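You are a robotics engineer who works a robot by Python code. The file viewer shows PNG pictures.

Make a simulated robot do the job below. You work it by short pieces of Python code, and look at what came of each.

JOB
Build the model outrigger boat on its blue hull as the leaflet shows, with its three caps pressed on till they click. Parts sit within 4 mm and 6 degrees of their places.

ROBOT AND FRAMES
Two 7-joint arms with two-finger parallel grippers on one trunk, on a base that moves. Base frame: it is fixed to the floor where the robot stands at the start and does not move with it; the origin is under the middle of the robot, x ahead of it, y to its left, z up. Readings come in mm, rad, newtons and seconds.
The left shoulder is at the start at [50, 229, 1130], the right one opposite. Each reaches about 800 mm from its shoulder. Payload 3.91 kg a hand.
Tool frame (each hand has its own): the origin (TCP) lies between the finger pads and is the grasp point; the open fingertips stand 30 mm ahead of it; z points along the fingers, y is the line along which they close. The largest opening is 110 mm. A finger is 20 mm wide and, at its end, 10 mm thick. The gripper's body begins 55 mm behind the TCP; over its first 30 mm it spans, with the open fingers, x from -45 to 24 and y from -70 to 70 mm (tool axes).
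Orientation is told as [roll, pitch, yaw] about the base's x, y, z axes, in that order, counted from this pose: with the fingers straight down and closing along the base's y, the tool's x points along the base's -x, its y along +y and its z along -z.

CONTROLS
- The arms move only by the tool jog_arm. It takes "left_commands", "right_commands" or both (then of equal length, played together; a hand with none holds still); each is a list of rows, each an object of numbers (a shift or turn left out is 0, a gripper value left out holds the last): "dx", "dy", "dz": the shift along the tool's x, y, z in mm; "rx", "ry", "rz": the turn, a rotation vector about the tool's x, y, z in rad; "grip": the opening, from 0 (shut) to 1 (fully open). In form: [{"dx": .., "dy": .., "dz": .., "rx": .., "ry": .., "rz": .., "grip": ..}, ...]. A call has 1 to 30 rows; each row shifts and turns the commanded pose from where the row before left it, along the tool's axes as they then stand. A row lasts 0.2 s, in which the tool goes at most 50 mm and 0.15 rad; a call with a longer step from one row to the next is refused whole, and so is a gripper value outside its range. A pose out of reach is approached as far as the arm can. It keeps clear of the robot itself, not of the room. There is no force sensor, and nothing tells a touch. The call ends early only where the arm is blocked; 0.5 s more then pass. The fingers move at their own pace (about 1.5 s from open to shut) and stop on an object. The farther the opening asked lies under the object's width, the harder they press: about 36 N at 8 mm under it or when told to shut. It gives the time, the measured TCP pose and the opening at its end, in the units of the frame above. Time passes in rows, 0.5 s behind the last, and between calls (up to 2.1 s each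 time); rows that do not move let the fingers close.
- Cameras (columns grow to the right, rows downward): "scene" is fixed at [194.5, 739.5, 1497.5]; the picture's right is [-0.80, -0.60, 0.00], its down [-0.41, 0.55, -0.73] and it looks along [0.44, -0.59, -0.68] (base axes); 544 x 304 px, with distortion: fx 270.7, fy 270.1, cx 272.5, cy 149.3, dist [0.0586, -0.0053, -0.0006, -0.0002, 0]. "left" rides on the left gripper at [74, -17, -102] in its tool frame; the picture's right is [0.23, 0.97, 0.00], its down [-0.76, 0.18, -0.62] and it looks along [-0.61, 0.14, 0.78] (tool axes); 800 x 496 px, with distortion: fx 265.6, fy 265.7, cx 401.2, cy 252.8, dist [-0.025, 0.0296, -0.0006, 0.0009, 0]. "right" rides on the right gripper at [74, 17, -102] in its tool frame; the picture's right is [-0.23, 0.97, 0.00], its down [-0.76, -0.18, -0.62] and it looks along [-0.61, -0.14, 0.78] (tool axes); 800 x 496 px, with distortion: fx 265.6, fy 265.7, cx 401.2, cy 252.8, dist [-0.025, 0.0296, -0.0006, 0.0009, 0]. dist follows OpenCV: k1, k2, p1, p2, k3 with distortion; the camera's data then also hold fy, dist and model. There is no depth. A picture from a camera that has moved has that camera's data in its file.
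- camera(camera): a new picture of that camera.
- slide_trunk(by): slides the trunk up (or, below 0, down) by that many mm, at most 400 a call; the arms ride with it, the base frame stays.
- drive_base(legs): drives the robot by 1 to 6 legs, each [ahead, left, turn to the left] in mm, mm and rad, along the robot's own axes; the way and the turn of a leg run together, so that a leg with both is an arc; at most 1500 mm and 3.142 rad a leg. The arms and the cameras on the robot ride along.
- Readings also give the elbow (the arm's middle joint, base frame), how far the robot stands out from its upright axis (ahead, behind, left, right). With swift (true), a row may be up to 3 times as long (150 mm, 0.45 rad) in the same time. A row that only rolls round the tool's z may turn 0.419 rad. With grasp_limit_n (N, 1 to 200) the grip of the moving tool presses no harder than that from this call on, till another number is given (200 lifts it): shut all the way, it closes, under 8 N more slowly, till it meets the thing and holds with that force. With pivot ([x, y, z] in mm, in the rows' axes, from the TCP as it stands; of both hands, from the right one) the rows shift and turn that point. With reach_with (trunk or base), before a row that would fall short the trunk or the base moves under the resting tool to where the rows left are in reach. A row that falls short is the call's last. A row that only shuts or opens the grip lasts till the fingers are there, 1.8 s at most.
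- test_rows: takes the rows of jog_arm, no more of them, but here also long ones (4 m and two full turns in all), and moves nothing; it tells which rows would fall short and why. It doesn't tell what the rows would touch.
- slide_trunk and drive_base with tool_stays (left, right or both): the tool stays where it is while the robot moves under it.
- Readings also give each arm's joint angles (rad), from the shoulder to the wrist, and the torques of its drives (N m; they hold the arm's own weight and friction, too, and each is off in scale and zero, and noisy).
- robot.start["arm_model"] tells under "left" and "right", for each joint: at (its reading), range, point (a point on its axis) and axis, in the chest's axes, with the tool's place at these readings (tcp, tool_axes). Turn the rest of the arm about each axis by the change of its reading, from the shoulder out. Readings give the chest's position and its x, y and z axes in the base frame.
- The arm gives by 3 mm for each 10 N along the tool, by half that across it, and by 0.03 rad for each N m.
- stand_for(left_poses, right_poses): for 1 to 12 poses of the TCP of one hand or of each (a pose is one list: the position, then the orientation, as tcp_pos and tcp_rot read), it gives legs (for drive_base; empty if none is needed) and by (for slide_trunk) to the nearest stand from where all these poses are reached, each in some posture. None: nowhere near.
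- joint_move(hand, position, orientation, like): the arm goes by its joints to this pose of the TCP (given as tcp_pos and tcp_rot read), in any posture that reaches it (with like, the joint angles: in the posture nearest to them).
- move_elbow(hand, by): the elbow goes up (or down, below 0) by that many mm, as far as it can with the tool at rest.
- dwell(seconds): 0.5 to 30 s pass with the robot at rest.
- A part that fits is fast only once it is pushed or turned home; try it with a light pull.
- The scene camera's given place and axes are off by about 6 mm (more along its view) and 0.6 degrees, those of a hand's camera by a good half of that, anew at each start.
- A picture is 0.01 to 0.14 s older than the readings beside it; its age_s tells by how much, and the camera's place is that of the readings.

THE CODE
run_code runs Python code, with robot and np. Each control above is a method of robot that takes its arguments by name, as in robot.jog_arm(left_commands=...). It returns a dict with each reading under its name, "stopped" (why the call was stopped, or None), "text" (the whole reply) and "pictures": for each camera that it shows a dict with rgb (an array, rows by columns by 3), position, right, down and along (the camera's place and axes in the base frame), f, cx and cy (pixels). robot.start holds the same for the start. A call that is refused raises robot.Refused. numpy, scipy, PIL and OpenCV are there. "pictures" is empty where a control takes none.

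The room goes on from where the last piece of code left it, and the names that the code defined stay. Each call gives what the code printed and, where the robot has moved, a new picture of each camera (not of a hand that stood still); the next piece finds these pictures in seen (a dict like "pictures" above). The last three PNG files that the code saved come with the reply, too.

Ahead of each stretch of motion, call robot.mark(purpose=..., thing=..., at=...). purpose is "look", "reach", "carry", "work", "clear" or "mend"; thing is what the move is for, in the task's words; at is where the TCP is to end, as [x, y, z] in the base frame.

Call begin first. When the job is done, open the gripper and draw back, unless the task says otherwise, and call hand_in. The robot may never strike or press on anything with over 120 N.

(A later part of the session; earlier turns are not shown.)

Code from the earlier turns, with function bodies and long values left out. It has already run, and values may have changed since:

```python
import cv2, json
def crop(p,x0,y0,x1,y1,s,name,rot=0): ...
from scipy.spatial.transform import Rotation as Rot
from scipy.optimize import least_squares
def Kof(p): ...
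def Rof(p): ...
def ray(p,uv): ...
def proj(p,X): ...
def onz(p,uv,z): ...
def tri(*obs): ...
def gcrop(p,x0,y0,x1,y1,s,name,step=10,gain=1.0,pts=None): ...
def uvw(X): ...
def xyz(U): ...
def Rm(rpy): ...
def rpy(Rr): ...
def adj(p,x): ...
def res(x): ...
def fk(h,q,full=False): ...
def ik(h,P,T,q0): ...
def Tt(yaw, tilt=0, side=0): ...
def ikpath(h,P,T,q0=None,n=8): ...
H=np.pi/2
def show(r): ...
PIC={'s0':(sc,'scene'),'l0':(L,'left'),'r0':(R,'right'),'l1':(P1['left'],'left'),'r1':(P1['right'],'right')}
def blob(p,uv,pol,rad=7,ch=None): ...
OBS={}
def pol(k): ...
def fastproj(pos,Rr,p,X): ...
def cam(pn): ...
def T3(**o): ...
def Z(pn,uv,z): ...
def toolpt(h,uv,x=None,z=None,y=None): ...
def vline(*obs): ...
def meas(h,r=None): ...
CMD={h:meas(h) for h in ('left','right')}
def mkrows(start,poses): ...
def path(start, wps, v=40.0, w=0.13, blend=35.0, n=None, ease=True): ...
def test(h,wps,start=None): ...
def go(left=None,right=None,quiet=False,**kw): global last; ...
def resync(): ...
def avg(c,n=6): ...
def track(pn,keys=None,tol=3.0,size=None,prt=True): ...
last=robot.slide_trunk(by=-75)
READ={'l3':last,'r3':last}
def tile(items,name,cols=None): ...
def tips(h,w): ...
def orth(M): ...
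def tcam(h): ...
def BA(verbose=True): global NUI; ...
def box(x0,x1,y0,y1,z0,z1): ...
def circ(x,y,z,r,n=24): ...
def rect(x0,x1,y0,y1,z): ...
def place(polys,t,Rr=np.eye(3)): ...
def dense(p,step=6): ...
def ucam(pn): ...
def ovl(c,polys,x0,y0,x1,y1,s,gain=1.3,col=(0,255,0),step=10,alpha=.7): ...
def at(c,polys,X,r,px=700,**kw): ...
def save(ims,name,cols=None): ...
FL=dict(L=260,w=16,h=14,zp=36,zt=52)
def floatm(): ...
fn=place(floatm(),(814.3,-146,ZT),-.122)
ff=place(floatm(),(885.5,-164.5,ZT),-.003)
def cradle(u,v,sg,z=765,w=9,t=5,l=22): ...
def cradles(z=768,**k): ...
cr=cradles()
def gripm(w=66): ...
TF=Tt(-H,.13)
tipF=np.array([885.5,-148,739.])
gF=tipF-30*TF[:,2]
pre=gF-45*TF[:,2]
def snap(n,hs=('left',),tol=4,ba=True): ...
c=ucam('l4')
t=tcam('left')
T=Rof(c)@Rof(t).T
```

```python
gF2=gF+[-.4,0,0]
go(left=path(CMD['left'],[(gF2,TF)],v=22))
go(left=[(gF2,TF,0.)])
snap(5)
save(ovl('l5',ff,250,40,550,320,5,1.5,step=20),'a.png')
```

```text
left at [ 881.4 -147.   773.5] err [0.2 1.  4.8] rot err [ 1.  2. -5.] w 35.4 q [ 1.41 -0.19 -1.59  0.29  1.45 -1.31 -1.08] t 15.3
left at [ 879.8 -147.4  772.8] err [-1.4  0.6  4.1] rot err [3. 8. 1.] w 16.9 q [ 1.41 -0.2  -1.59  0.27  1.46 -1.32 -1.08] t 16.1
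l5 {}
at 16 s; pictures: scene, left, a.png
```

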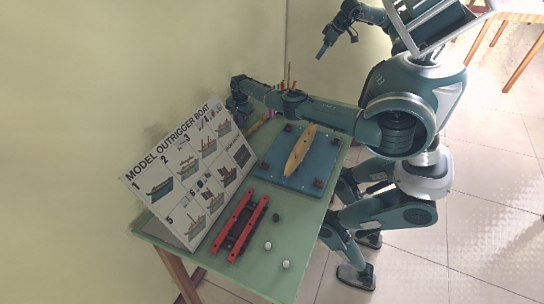

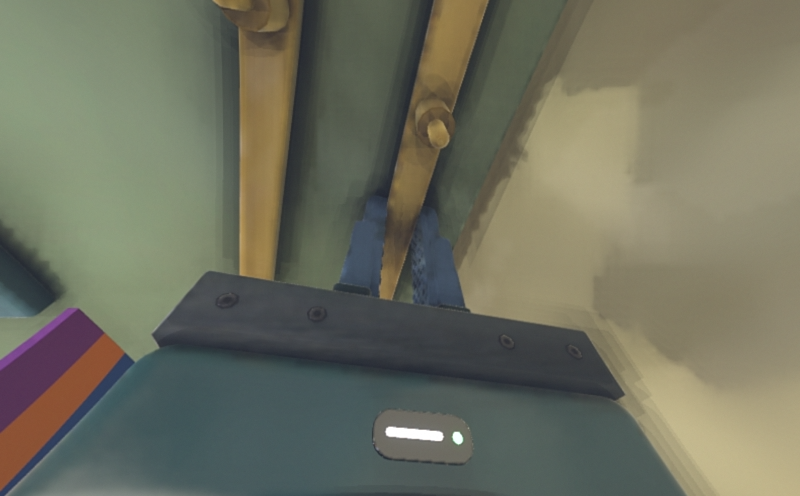

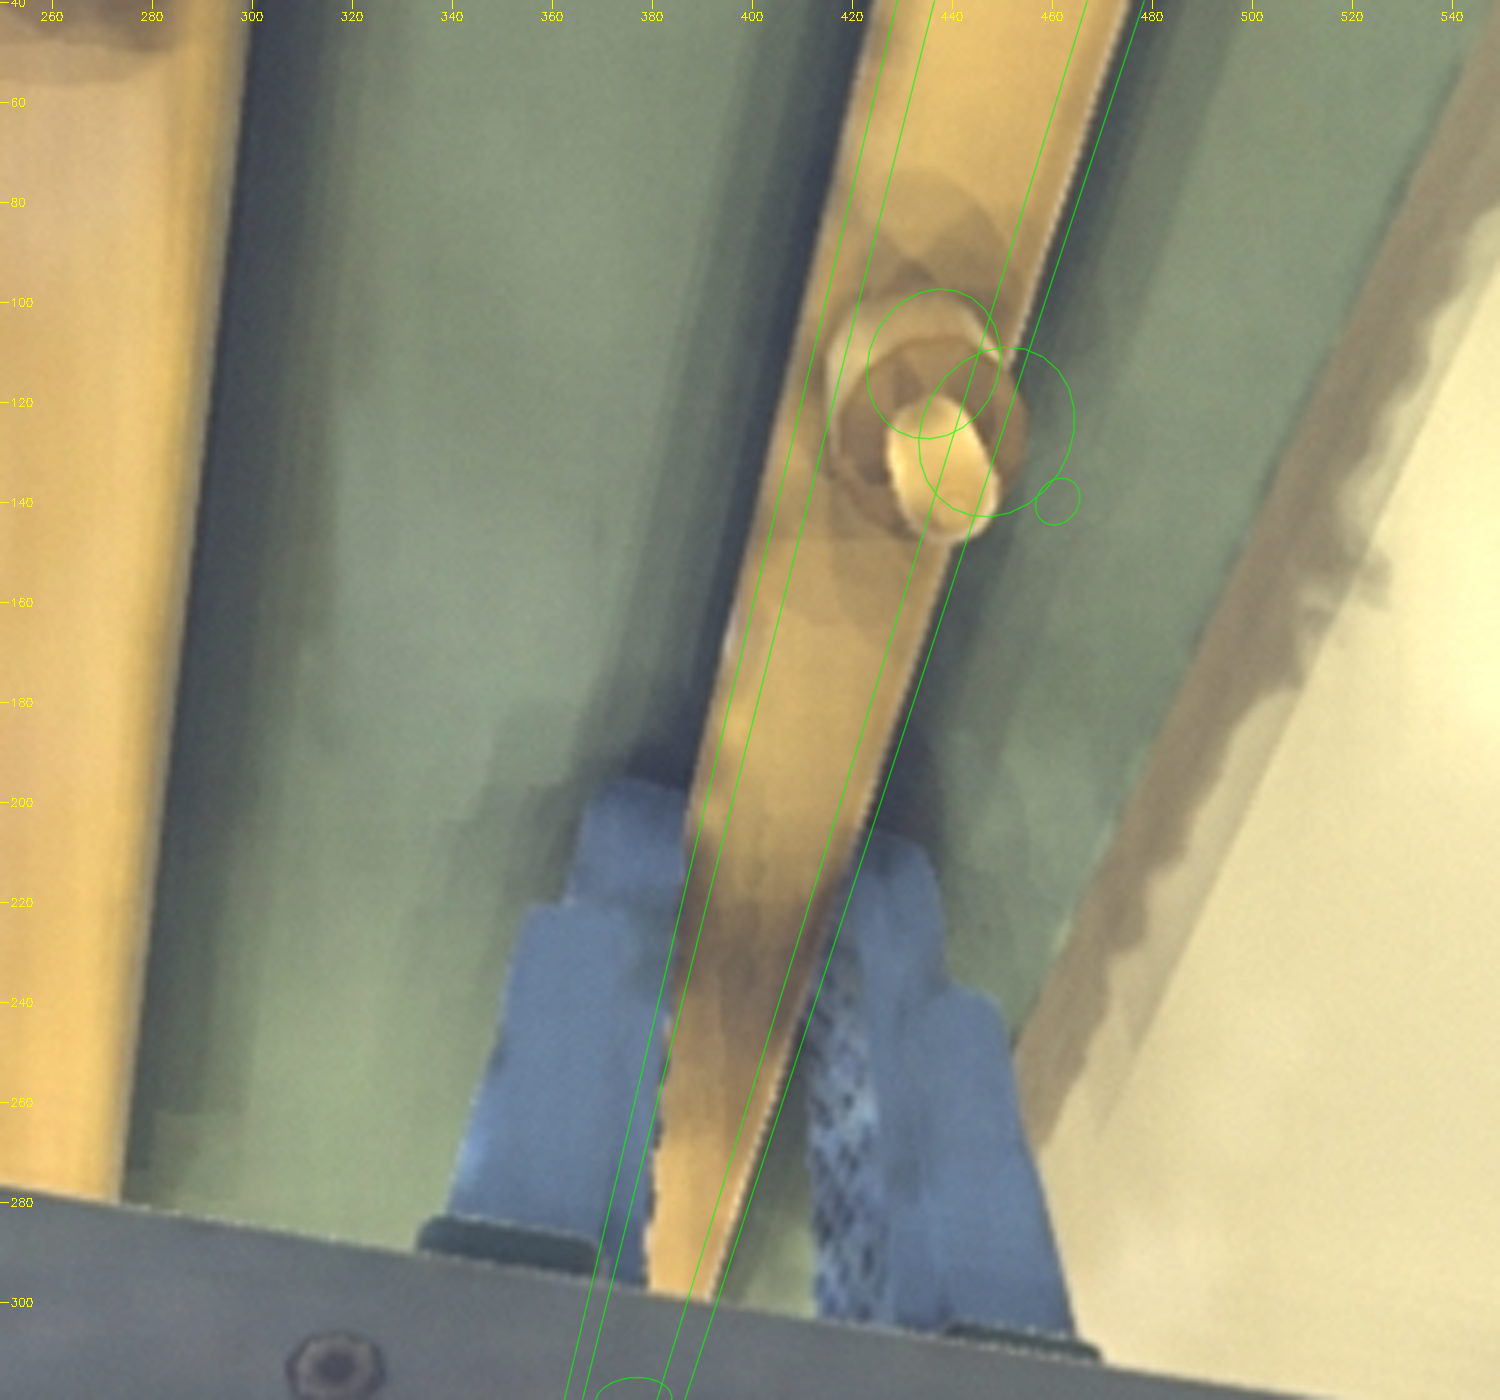

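```python
T90=Tt(-H)
robot.mark(purpose='carry',thing='far float',at=list(xyz([662.7,-58,793])))
wp=[((874,-148,830),TF),((845,-148,1012),Tt(-H,.08)),((705,-125,1012),T90),((668,-66,905),T90)]
print(test('left',wp))
go(left=path(CMD['left'],wp,v=42,blend=45))
snap(6)
save(ovl('l6',cr,0,0,600,340,3,1.4,step=20),'a.png')
```

```text
every row is in reach
left at [667.9 -64.4 904.3] err [-0.1  1.6 -0.7] rot err [ 1.  1. -0.] w 16.9 q [ 1.66  0.61 -1.54  1.85  1.66 -1.62 -0.33] t 19.4
l6 {'screw_fr': [0.1, 1.1], 'screw_nr': [0.5, 0.9], 'masthole': [0.9, 1.4]}
at 19 s; pictures: scene, left, a.png
```

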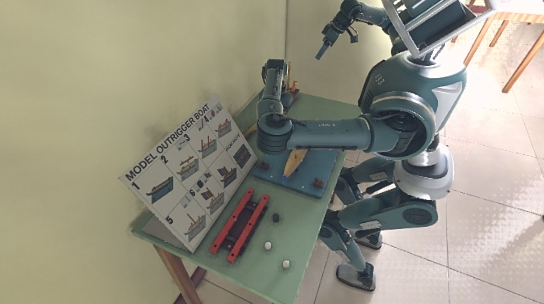

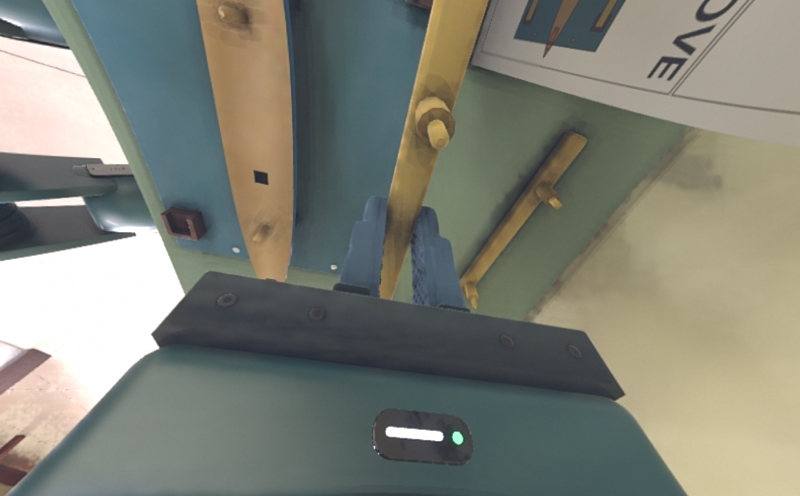

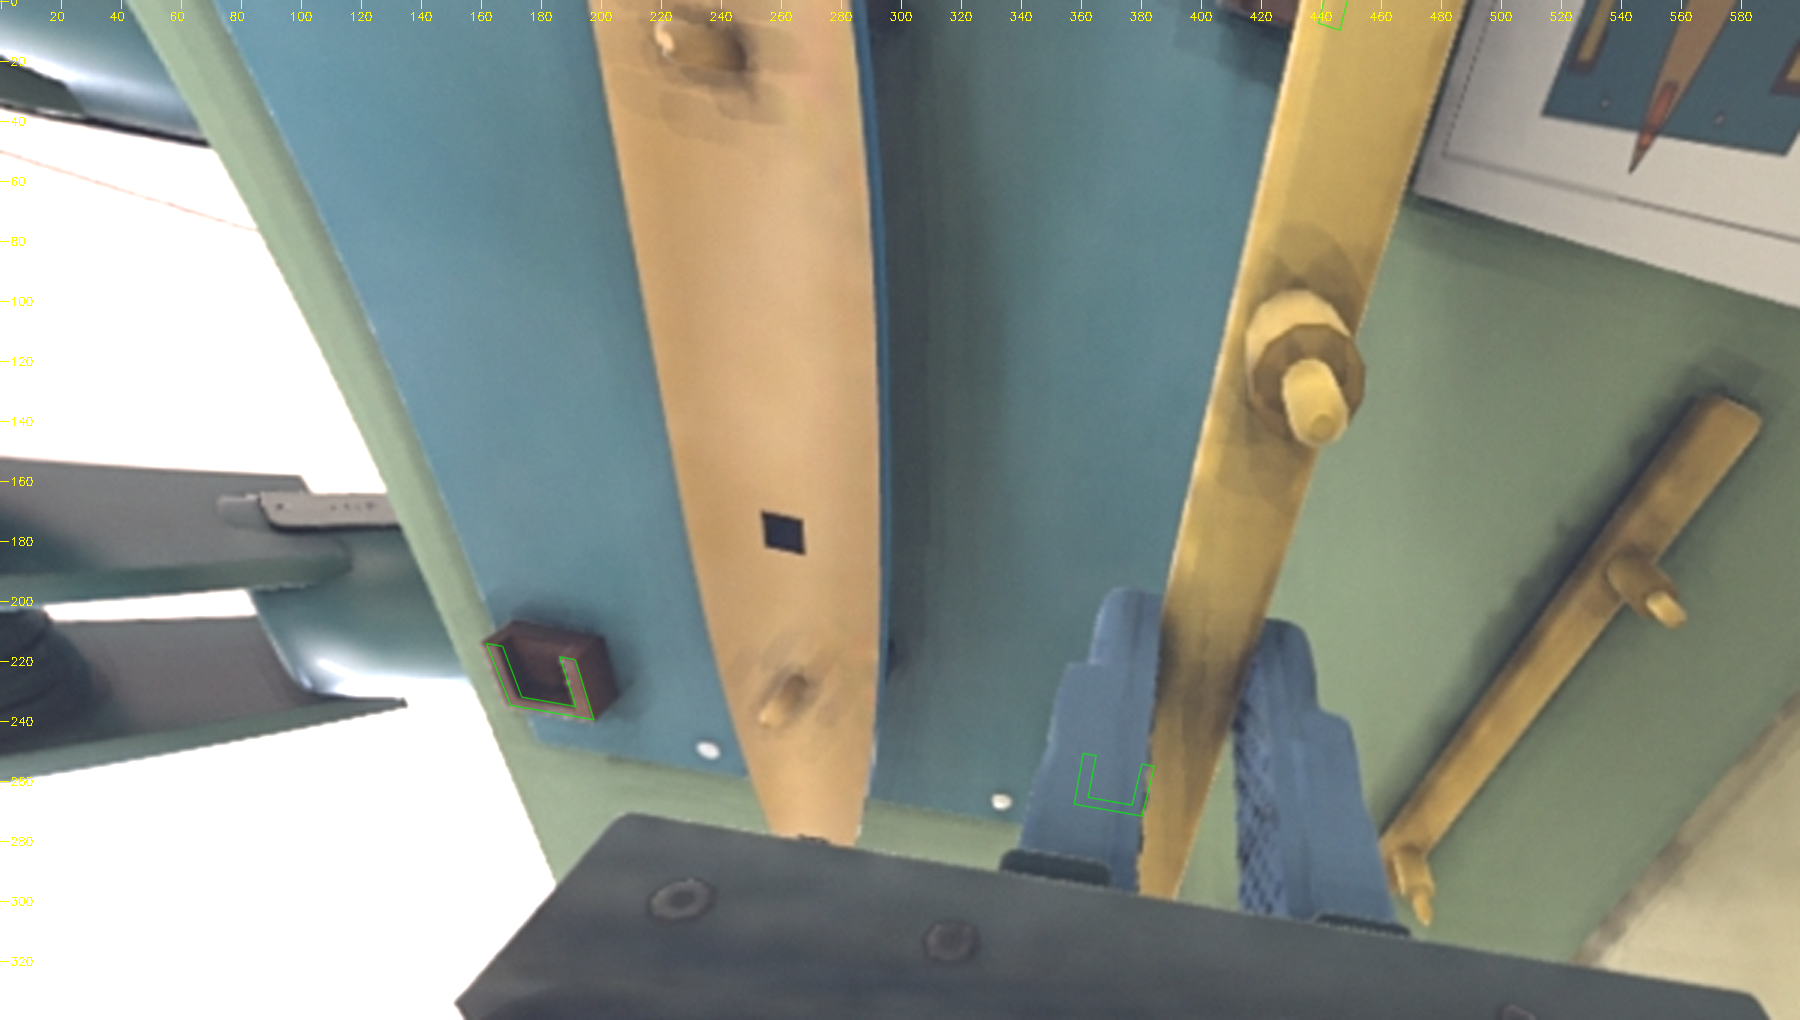

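```python
def grad_pts(c,P3,srch=3.0,thr=4.0,sig=0.7,sign=None):
    # P3: Nx3 points along a curve -> the edge points found near their projection, with the normals
    uv=proj(c,P3); t=np.gradient(uv,axis=0); n=np.c_[-t[:,1],t[:,0]]; n/=np.linalg.norm(n,axis=1)[:,None]+1e-9
    if '_sm' not in c: c['_sm']=cv2.GaussianBlur(c['rgb'].astype(np.float32),(0,0),sig)
    s=np.arange(-srch-.5,srch+.51,.125); xy=(uv[:,None]+n[:,None]*s[None,:,None]).astype(np.float32)
    v=cv2.remap(c['_sm'],xy[...,0],xy[...,1],cv2.INTER_CUBIC,borderMode=cv2.BORDER_REPLICATE)
    d=v[:,8:]-v[:,:-8]; g=np.linalg.norm(d,axis=2) if sign is None else d@np.array(sign,float); ss=s[4:-4]
    i=g.argmax(1); ok=(g.max(1)>thr)&(i>0)&(i<len(ss)-1)&(uv[:,0]>2)&(uv[:,1]>2)&(uv[:,0]<c['rgb'].shape[1]-3)&(uv[:,1]<c['rgb'].shape[0]-3)
    return uv+n*ss[i][:,None],n,ok
def efit(model,x0,sd,srch=(4,3,2,1.5),thr=4.,prt=True,extra=None):
    # model(x) -> list of (camera, Nx3 points[, sign]); fits x to image edges with a prior sd
    x0=np.array(x0,float); x=x0.copy(); sd=np.array(sd,float)
    for sr in srch:
        E=[grad_pts(m[0],m[1],sr,thr,sign=m[2] if len(m)>2 else None) for m in model(x)]
        def f(y):
            r=[(((fastproj(m[0]['position'],Rof(m[0]),m[0],m[1])-e[0])*e[1]).sum(1)/.4)[e[2]] for m,e in zip(model(y),E)]
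            r=np.concatenate(r); r=np.sign(r)*np.sqrt(np.log1p(r*r))
            return np.r_[r,(y-x0)/sd,extra(y) if extra else []]
        s=least_squares(f,x,x_scale=sd,max_nfev=25); x=s.x
    err=np.sqrt(np.diag(np.linalg.inv(s.jac.T@s.jac)))
    if prt:
        print('fit',x.round(3),'\n sd',err.round(3))
        print(' res',[(int(e[2].sum()),len(e[2]),round(float(np.median(np.abs(((proj(m[0],m[1])-e[0])*e[1]).sum(1))[e[2]])),2) if e[2].any() else None) for m,e in zip(model(x),E)])
    return x
def seg(a,b,n=15): return np.linspace(np.array(a,float),np.array(b,float),n)
def arc(x,y,z,r,a0=0,a1=360,n=20):
    a=np.radians(np.linspace(a0,a1,n)); return np.c_[x+r*np.cos(a),y+r*np.sin(a),z+0*a]
def hcam(pn):
    c=tcam(PIC[pn][1]); c['rgb']=PIC[pn][0]['rgb']; return c
FL.update(h=16,zp=40,zt=55)
def floatm():
    L2=FL['L']/2; w=FL['w']/2; h=FL['h']; ch=3
    oc=[(-w+ch,0),(w-ch,0),(w,ch),(w,h-ch),(w-ch,h),(-w+ch,h),(-w,h-ch),(-w,ch)]
    m=[np.array([(a,-L2,b),(a,L2,b)],float) for a,b in oc[3:7]]+[np.array([(a,s*L2,b) for a,b in oc+oc[:1]],float) for s in(-1,1)]
    for s in(-75,75): m+=circ(0,s,h,7)+circ(0,s,FL['zp'],6.5)+circ(0,s,FL['zp'],3)+circ(0,s,FL['zt'],1.3)
    return m
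def inhand(x): return np.array(x[:3]),Rot.from_rotvec(x[3:6]).as_matrix()@T90.T
save(ovl(hcam('l6'),place(floatm(),*inhand([-17,0,37,0,0,0])),350,0,510,310,5,1.3),'a.png')
save([ovl(hcam('l6'),place(floatm(),*inhand([-17,0,37,0,0,0])),400,85,470,160,10,1.3),ovl(hcam('l6'),[],400,85,470,160,10,1.3)],'b.png')
print('hull pin R',T3(l6=(255.5,239),l3=(125,27.5)))
save([ovl('l6',[],205,0,265,40,14,1.2),ovl('l6',[],235,210,285,250,14,1.2)],'c.png')
```

```text
hull pin R (array([ 557.1, -148. ,  822. ]), [0.8, 0.8])
at 19 s; pictures: a.png, b.png, c.png
```

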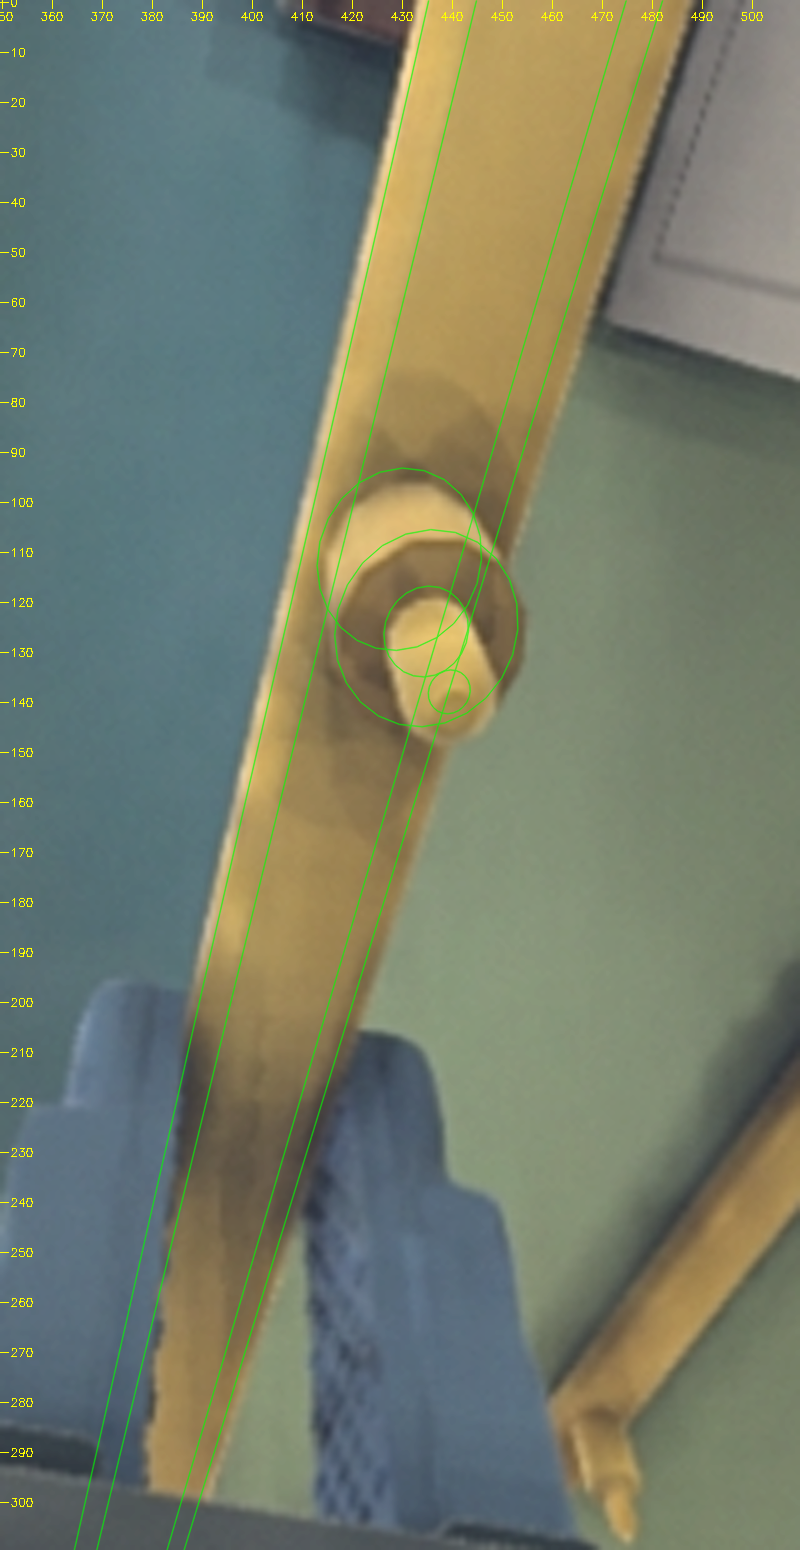

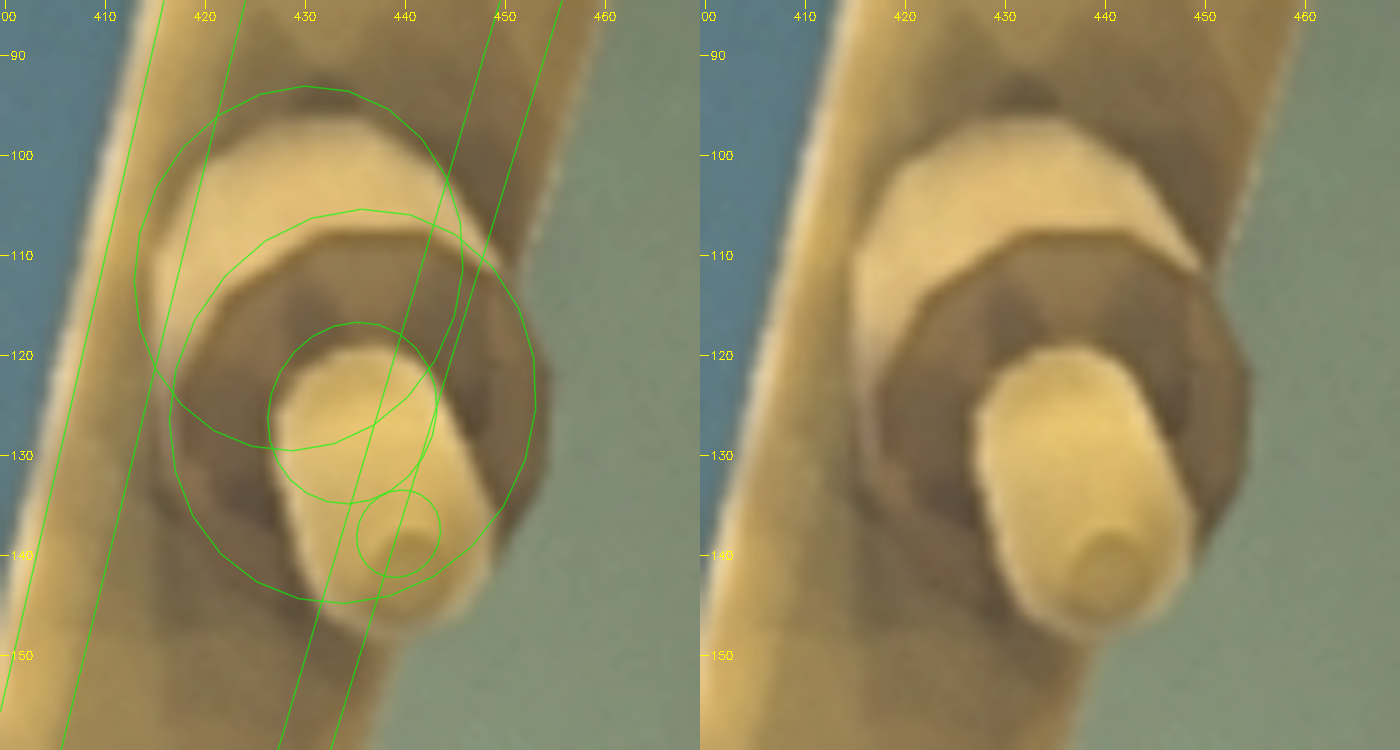

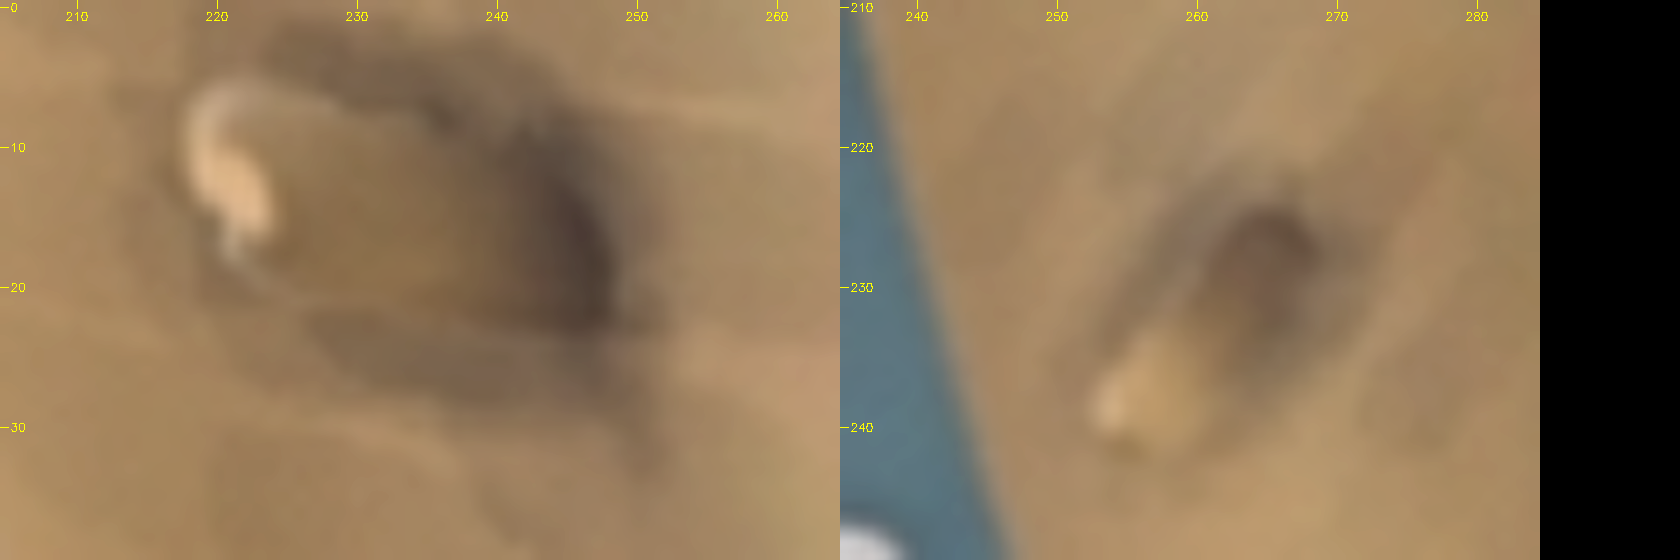

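```python
UC={pn:ucam(pn) for pn in PIC}
# cradle tops: centre u,v, top z, inner half width, inner half length, wall, yaw, half spacing
views={'l3':[(1,-1)],'r2':[(1,-1),(1,1)],'r1':[(-1,-1),(1,-1),(1,1)],'l2':[(-1,1),(1,1),(1,-1)],'l1':[(-1,1),(1,1),(1,-1)],'l6':[(-1,-1)],'r0':[(-1,1),(-1,-1)],'l0':[(-1,1),(-1,-1)]}
def crm(x):
    out=[]; Rz=Rot.from_euler('z',x[6]).as_matrix()
    for pn,l in views.items():
        c=UC[pn]
        for a,b in l:
            u=a*x[7]; v=b*x[4]; w=x[3]; t=x[5]
            E=[((u-w,v-b*17),(u-w,v-b*3),(1,0)),((u+w,v-b*17),(u+w,v-b*3),(-1,0)),((u-6,v),(u+6,v),(0,-b)),
               ((u-w-t,v-b*17),(u-w-t,v),(-1,0)),((u+w+t,v-b*17),(u+w+t,v),(1,0)),((u-10,v+b*t),(u+10,v+b*t),(0,b))]
            for i,(p,q,n) in enumerate(E):
                P=seg((*p,0),(*q,0),6)@Rz.T+x[:3]
                mid=np.array([557.7+a*105,-74+b*122])
                if i<3 or (c['position'][:2]-mid)@n<0: out.append((c,P))
    return out
xc=efit(crm,[557.7,-74,768,9.3,131.3,5,0,105],[2,2,3,1,2,1,.01,1],srch=(1.5,1.2,1),prt=False); print(xc)
cr=sum([cradle(xc[0]+a*xc[7],xc[1]+b*xc[4],b,xc[2],xc[3],xc[5]) for a in(-1,1) for b in(-1,1)],[])
print('near L pin',T3(l3=(450.2,159.8),l2=(342,248),r1=(448.7,254.5),l4=(278,14.5),l6=(560,206)))
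def floatm():
    L2=FL['L']/2; w=FL['w']/2; h=FL['h']; ch=FL['ch']
    oc=[(-w+ch,0),(w-ch,0),(w,ch),(w,h-ch),(w-ch,h),(-w+ch,h),(-w,h-ch),(-w,ch)]
    m=[np.array([(a,-L2,b),(a,L2,b)],float) for a,b in oc[2:8]]+[np.array([(a,s*L2,b) for a,b in oc+oc[:1]],float) for s in(-1,1)]
    for s in(-75,75): m+=circ(0,s,h,6.5)+circ(0,s,FL['zp'],6.5)+circ(0,s,FL['zp'],3)+circ(0,s,FL['zt'],1.2)
    return m
FL.update(w=18,h=18,ch=5,zp=40,zt=56)
fn=place(floatm(),(811.5,-144.8,735),-.124)
save([ovl('l6',fn,520,120,600,220,8,1.4),ovl('l6',[],520,120,600,220,8,1.4)],'a.png')
save([ovl('l6',fn,450,260,500,315,8,1.4),ovl('l4',fn,250,0,340,110,6,1.4),ovl('l3',fn,425,100,495,170,8,1.4)],'b.png')
save([ovl('l4',[],0,180,130,290,7,2.2),ovl('l6',cr,150,195,220,250,12,1.8)],'c.png')
```

```text
[557.982 -74.351 769.18    9.918 130.767   4.839  -0.001 105.033]
near L pin (array([820.9, -70.7, 790.6]), [1.0, 1.2, 0.2, 0.6, 1.1])
at 19 s; pictures: a.png, b.png, c.png
```

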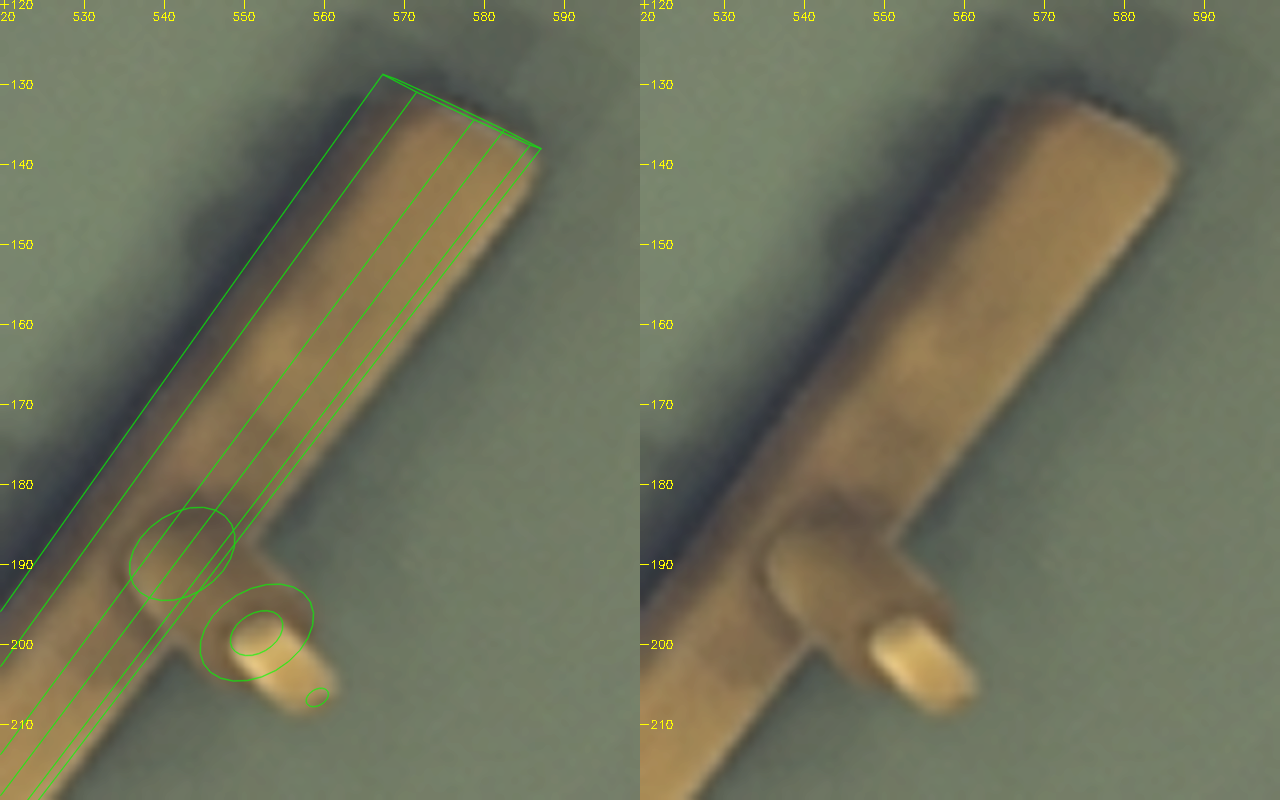

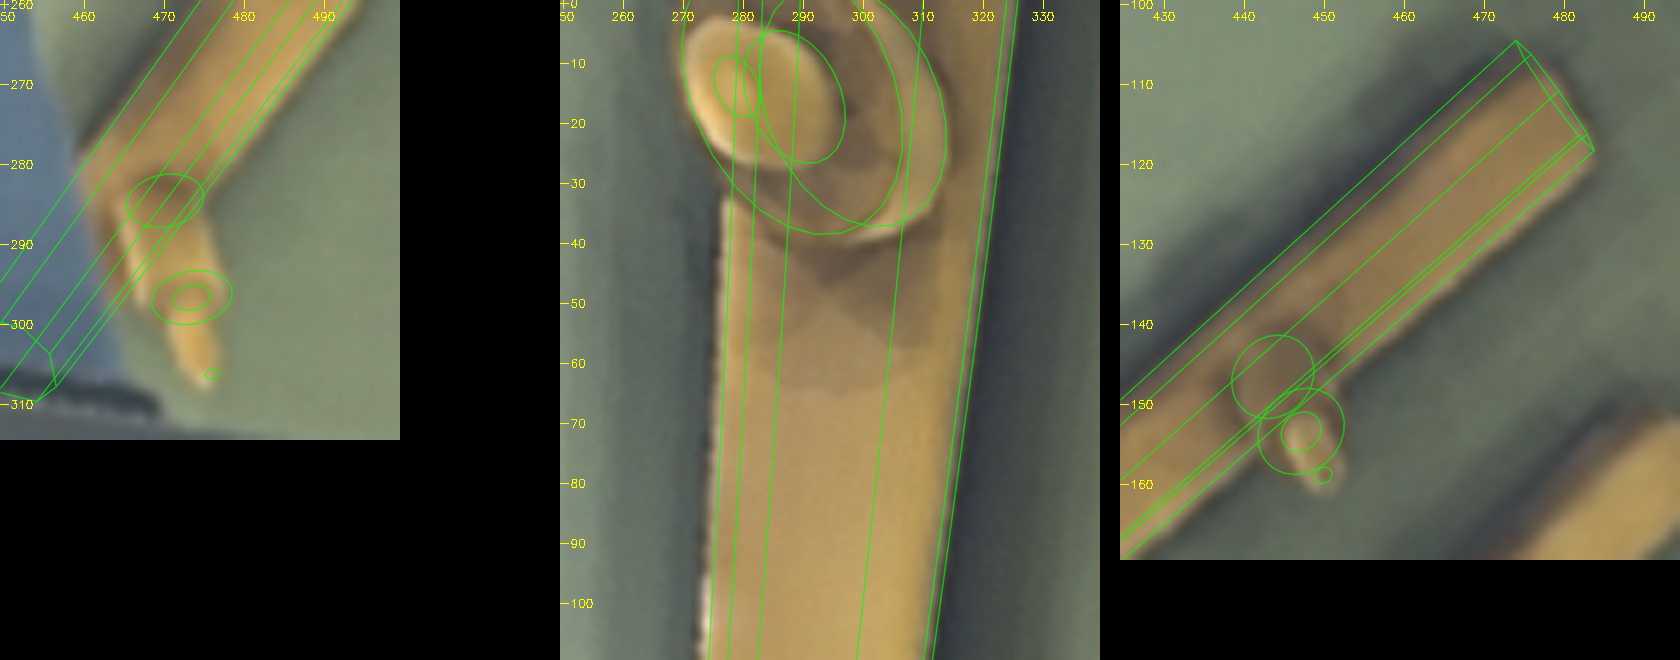

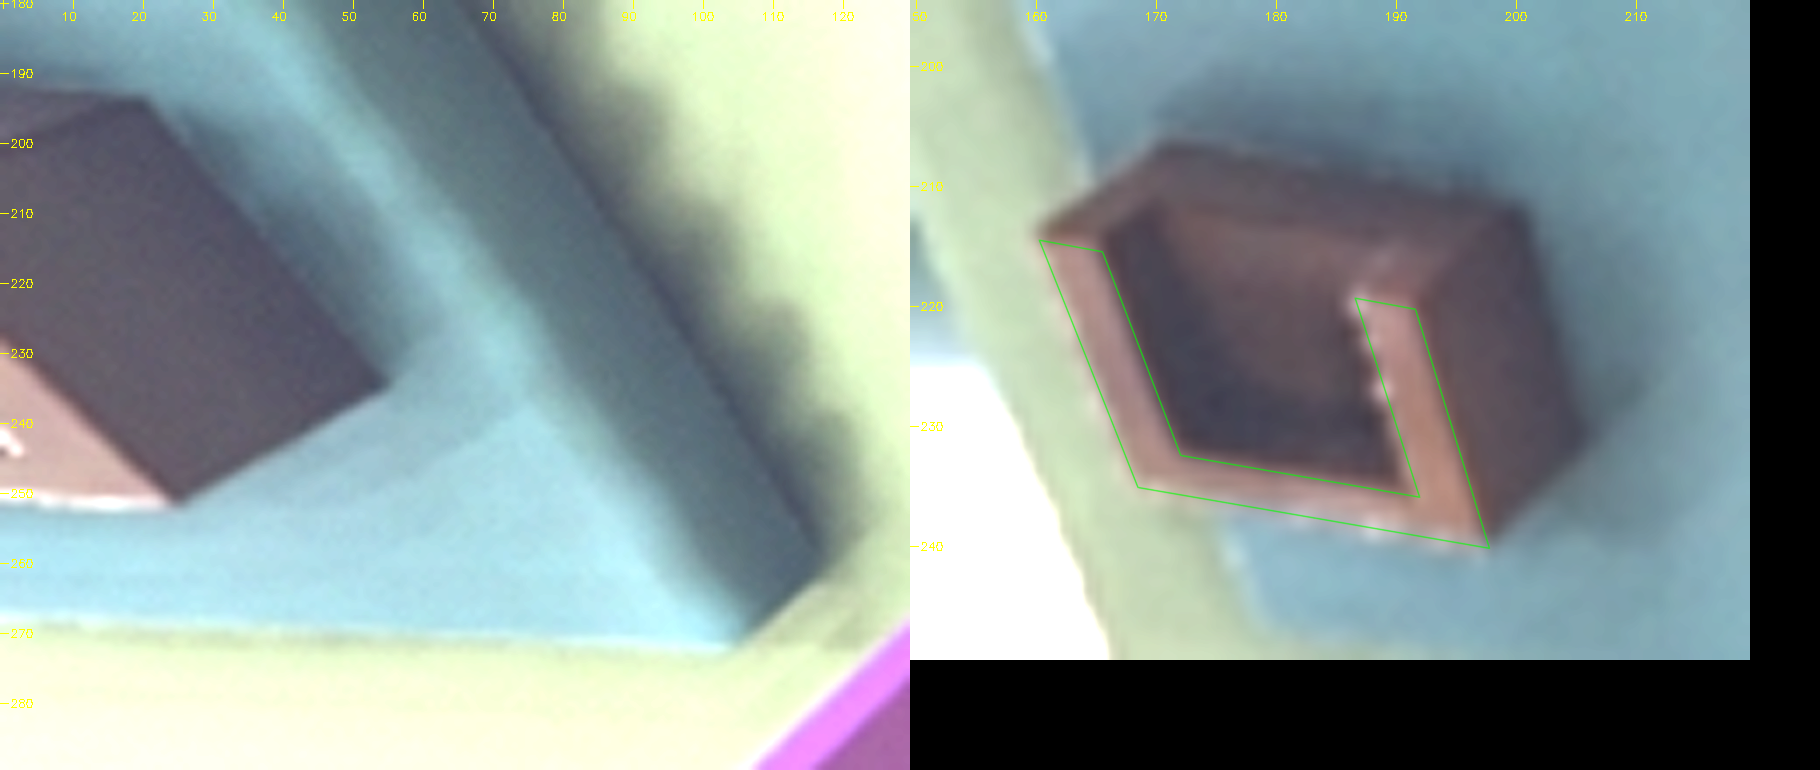

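```python
def zon(pn,uv,U):
    o,d=ray(ucam(pn),uv); t=((np.array(U[:2])-o[:2])@d[:2])/(d[:2]@d[:2]); return (o+t*d).round(1)
pc=Z('l4',(103,272),751.3); print('plate corner',pc,'table',zon('l4',(118.3,260),pc))
print('cradle foot',zon('l4',(55,234.5),(678,-210)),zon('l6',(206,230.5),(468,-210)),'floor',zon('l6',(170,211),(443,-183)))
def flin(pn):
    hc=hcam(pn)
    def m(x):
        t,Rr=inhand(x); w=x[6]; zp=x[7]
        cv=[seg((-w,128,9),(-w,35,9),20),seg((w,128,13),(w,88,13),10),seg((w,58,13),(w,32,13),8),seg((w,-5,13),(w,-50,13),8),
            arc(0,75,zp,x[8],-30,190,20),arc(0,75,18,x[8],70,170,10),arc(0,75,zp,3,40,170,8)]
        return [(hc,p@Rr.T+t) for p in cv]
    return m
xf=efit(flin('l6'),[-17.5,0,37,0,0,0,9,40,6.3],[3,1,1.5,.05,.01,.02,.2,1,.3])
save([ovl(hcam('l6'),place(floatm(),*inhand(xf)),350,0,510,310,4,1.3),ovl(hcam('l6'),place(floatm(),*inhand(xf)),400,85,470,160,12,1.3)],'a.png')
def tcp_of(pn):
    c=ucam(pn); t=tcam(PIC[pn][1]); T=Rof(c)@Rof(t).T; return c['position']-T@t['position'],T
p,T=tcp_of('l6'); print(p,p-CMD['left'][0],Rot.from_matrix(T@CMD['left'][1].T).as_rotvec()*1000)
```

```text
plate corner [ 685.6 -244.6  751.3] table [ 686.1 -245.   737.6]
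cradle foot [ 678.4 -210.5  753.6] [ 466.8 -209.   751.3] floor [ 442.4 -182.4  761.3]
fit [-17.251  -0.357  35.838   0.      0.004   0.009   9.116  39.972   6.671] 
 sd [0.249 0.173 1.164 0.005 0.005 0.001 0.092 0.808 0.08 ]
 res [(15, 20, 0.15), (6, 10, 0.3), (8, 8, 0.22), (7, 8, 0.14), (20, 20, 0.18), (10, 10, 0.19), (8, 8, 0.05)]
[668.675 -65.562 904.934] [ 0.675  0.438 -0.066] [-1.096  1.155 -0.144]
at 19 s; pictures: a.png
```

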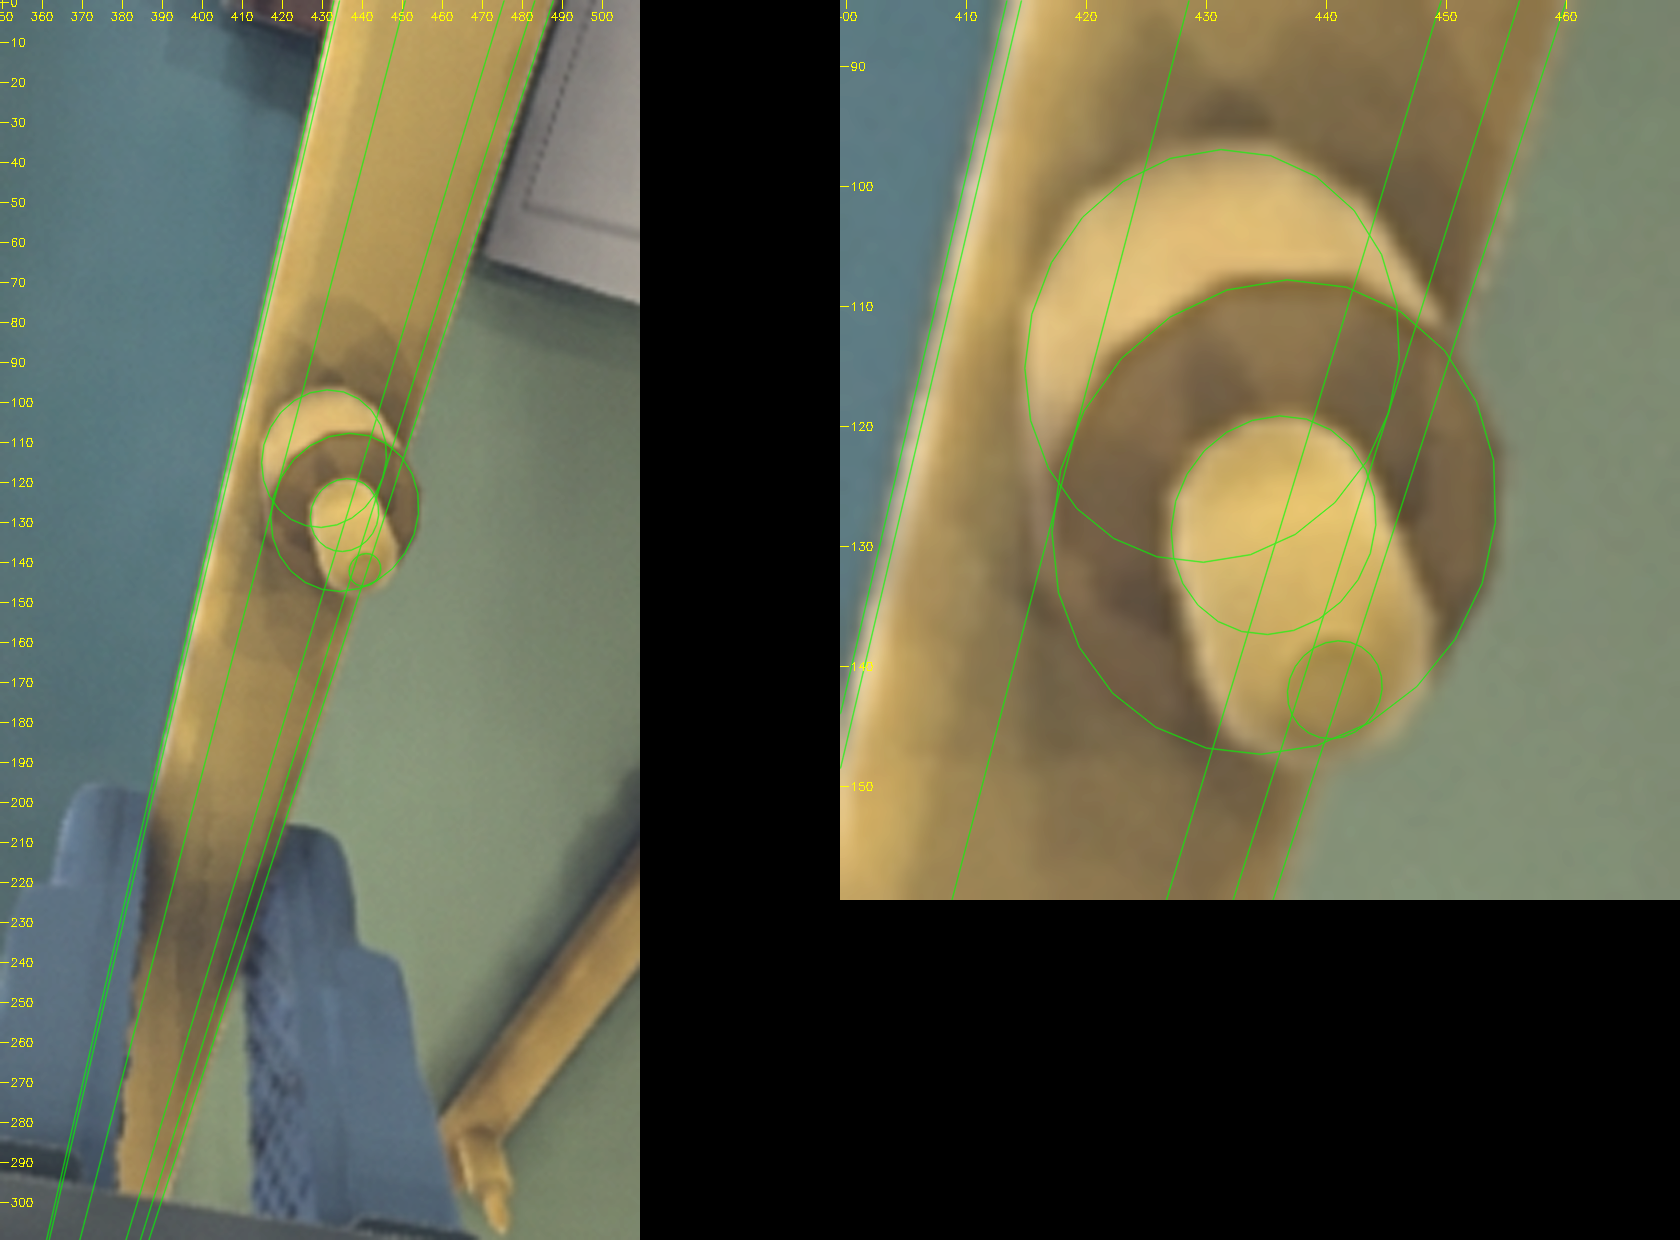

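```python
def target(ih,pos,Rr=np.eye(3)):
    t,Ri=ih; T=Rr@Ri.T; return np.array(pos,float)-T@t,T
OFF={'left':(np.array([.5,1.0,-.3]),np.zeros(3)),'right':(np.array([1.2,.7,-1.2]),np.array([-1,2,5])*1e-3)}
def cmdfor(h,p,T): return p-OFF[h][0],Rot.from_rotvec(-OFF[h][1]).as_matrix()@T
def est(pn,prt=True):
    h=PIC[pn][1]; p,T=tcp_of(pn); q,Tq=meas(h,READ[pn])
    a=(p-CMD[h][0],Rot.from_matrix(T@CMD[h][1].T).as_rotvec()); b=(q-CMD[h][0],Rot.from_matrix(Tq@CMD[h][1].T).as_rotvec())
    if prt: print('offset by camera',a[0].round(2),(a[1]*1e3).round(1),'by reading',b[0].round(2),(b[1]*1e3).round(1))
    return a,b
def held(pn,ih):
    p,T=tcp_of(pn); t=p+T@ih[0]; Rr=T@ih[1]; print('held part at',t.round(2),'rot',(Rot.from_matrix(Rr).as_rotvec()*1e3).round(1)); return t,Rr
xf[4]*=.5
ihF=inhand(xf); goalF=np.array([663.0,-74.3,761.])
p,T=cmdfor('left',*target(ihF,goalF+[0,0,15])); print(p)
go(left=path(CMD['left'],[(p+[0,0,30],T),(p,T)],v=30))
snap(7); est('l7'); t,Rr=held('l7',ihF)
```

```text
[662.7   -57.977 812.105]
left at [663.5 -55.5 811.6] err [ 0.8  2.5 -0.5] rot err [4. 3. 2.] w 16.9 q [ 1.49  0.63 -1.65  1.87  1.48 -1.47 -0.32] t 20.9
l7 {'masthole': [-0.8, -1.1]}
offset by camera [ 1.16  1.46 -0.9 ] [3.1 4.  0.6] by reading [ 0.82  2.49 -0.5 ] [3.9 3.1 2. ]
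held part at [663.52 -73.73 775.35] rot [3.1 4.  0.6]
at 21 s; pictures: scene, left
```

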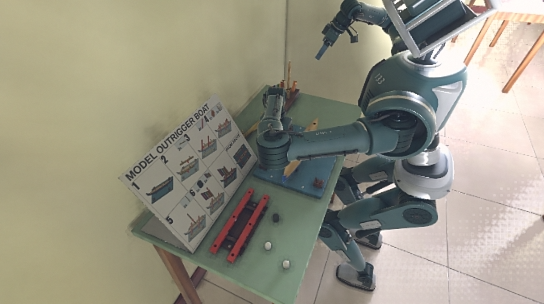

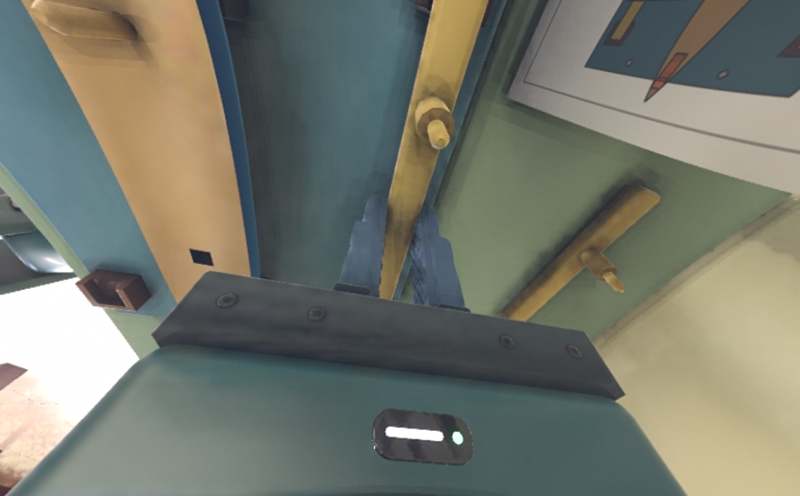

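```python
def pinm(u,v,z0=800,z1=822): return circ(u,v,z0,3)+circ(u,v,z1-3,3)+circ(u,v,z1,1.2)
pins=pinm(557.8,.9)+pinm(557.8,-149.1)
save([ovl('l7',cr+pins,395,0,500,60,8,1.6),ovl('l7',cr+pins,20,0,160,60,6,1.2),ovl('l7',cr+pins,70,240,220,320,5,1.4)],'a.png',2)
```

```text
at 21 s; pictures: a.png
```

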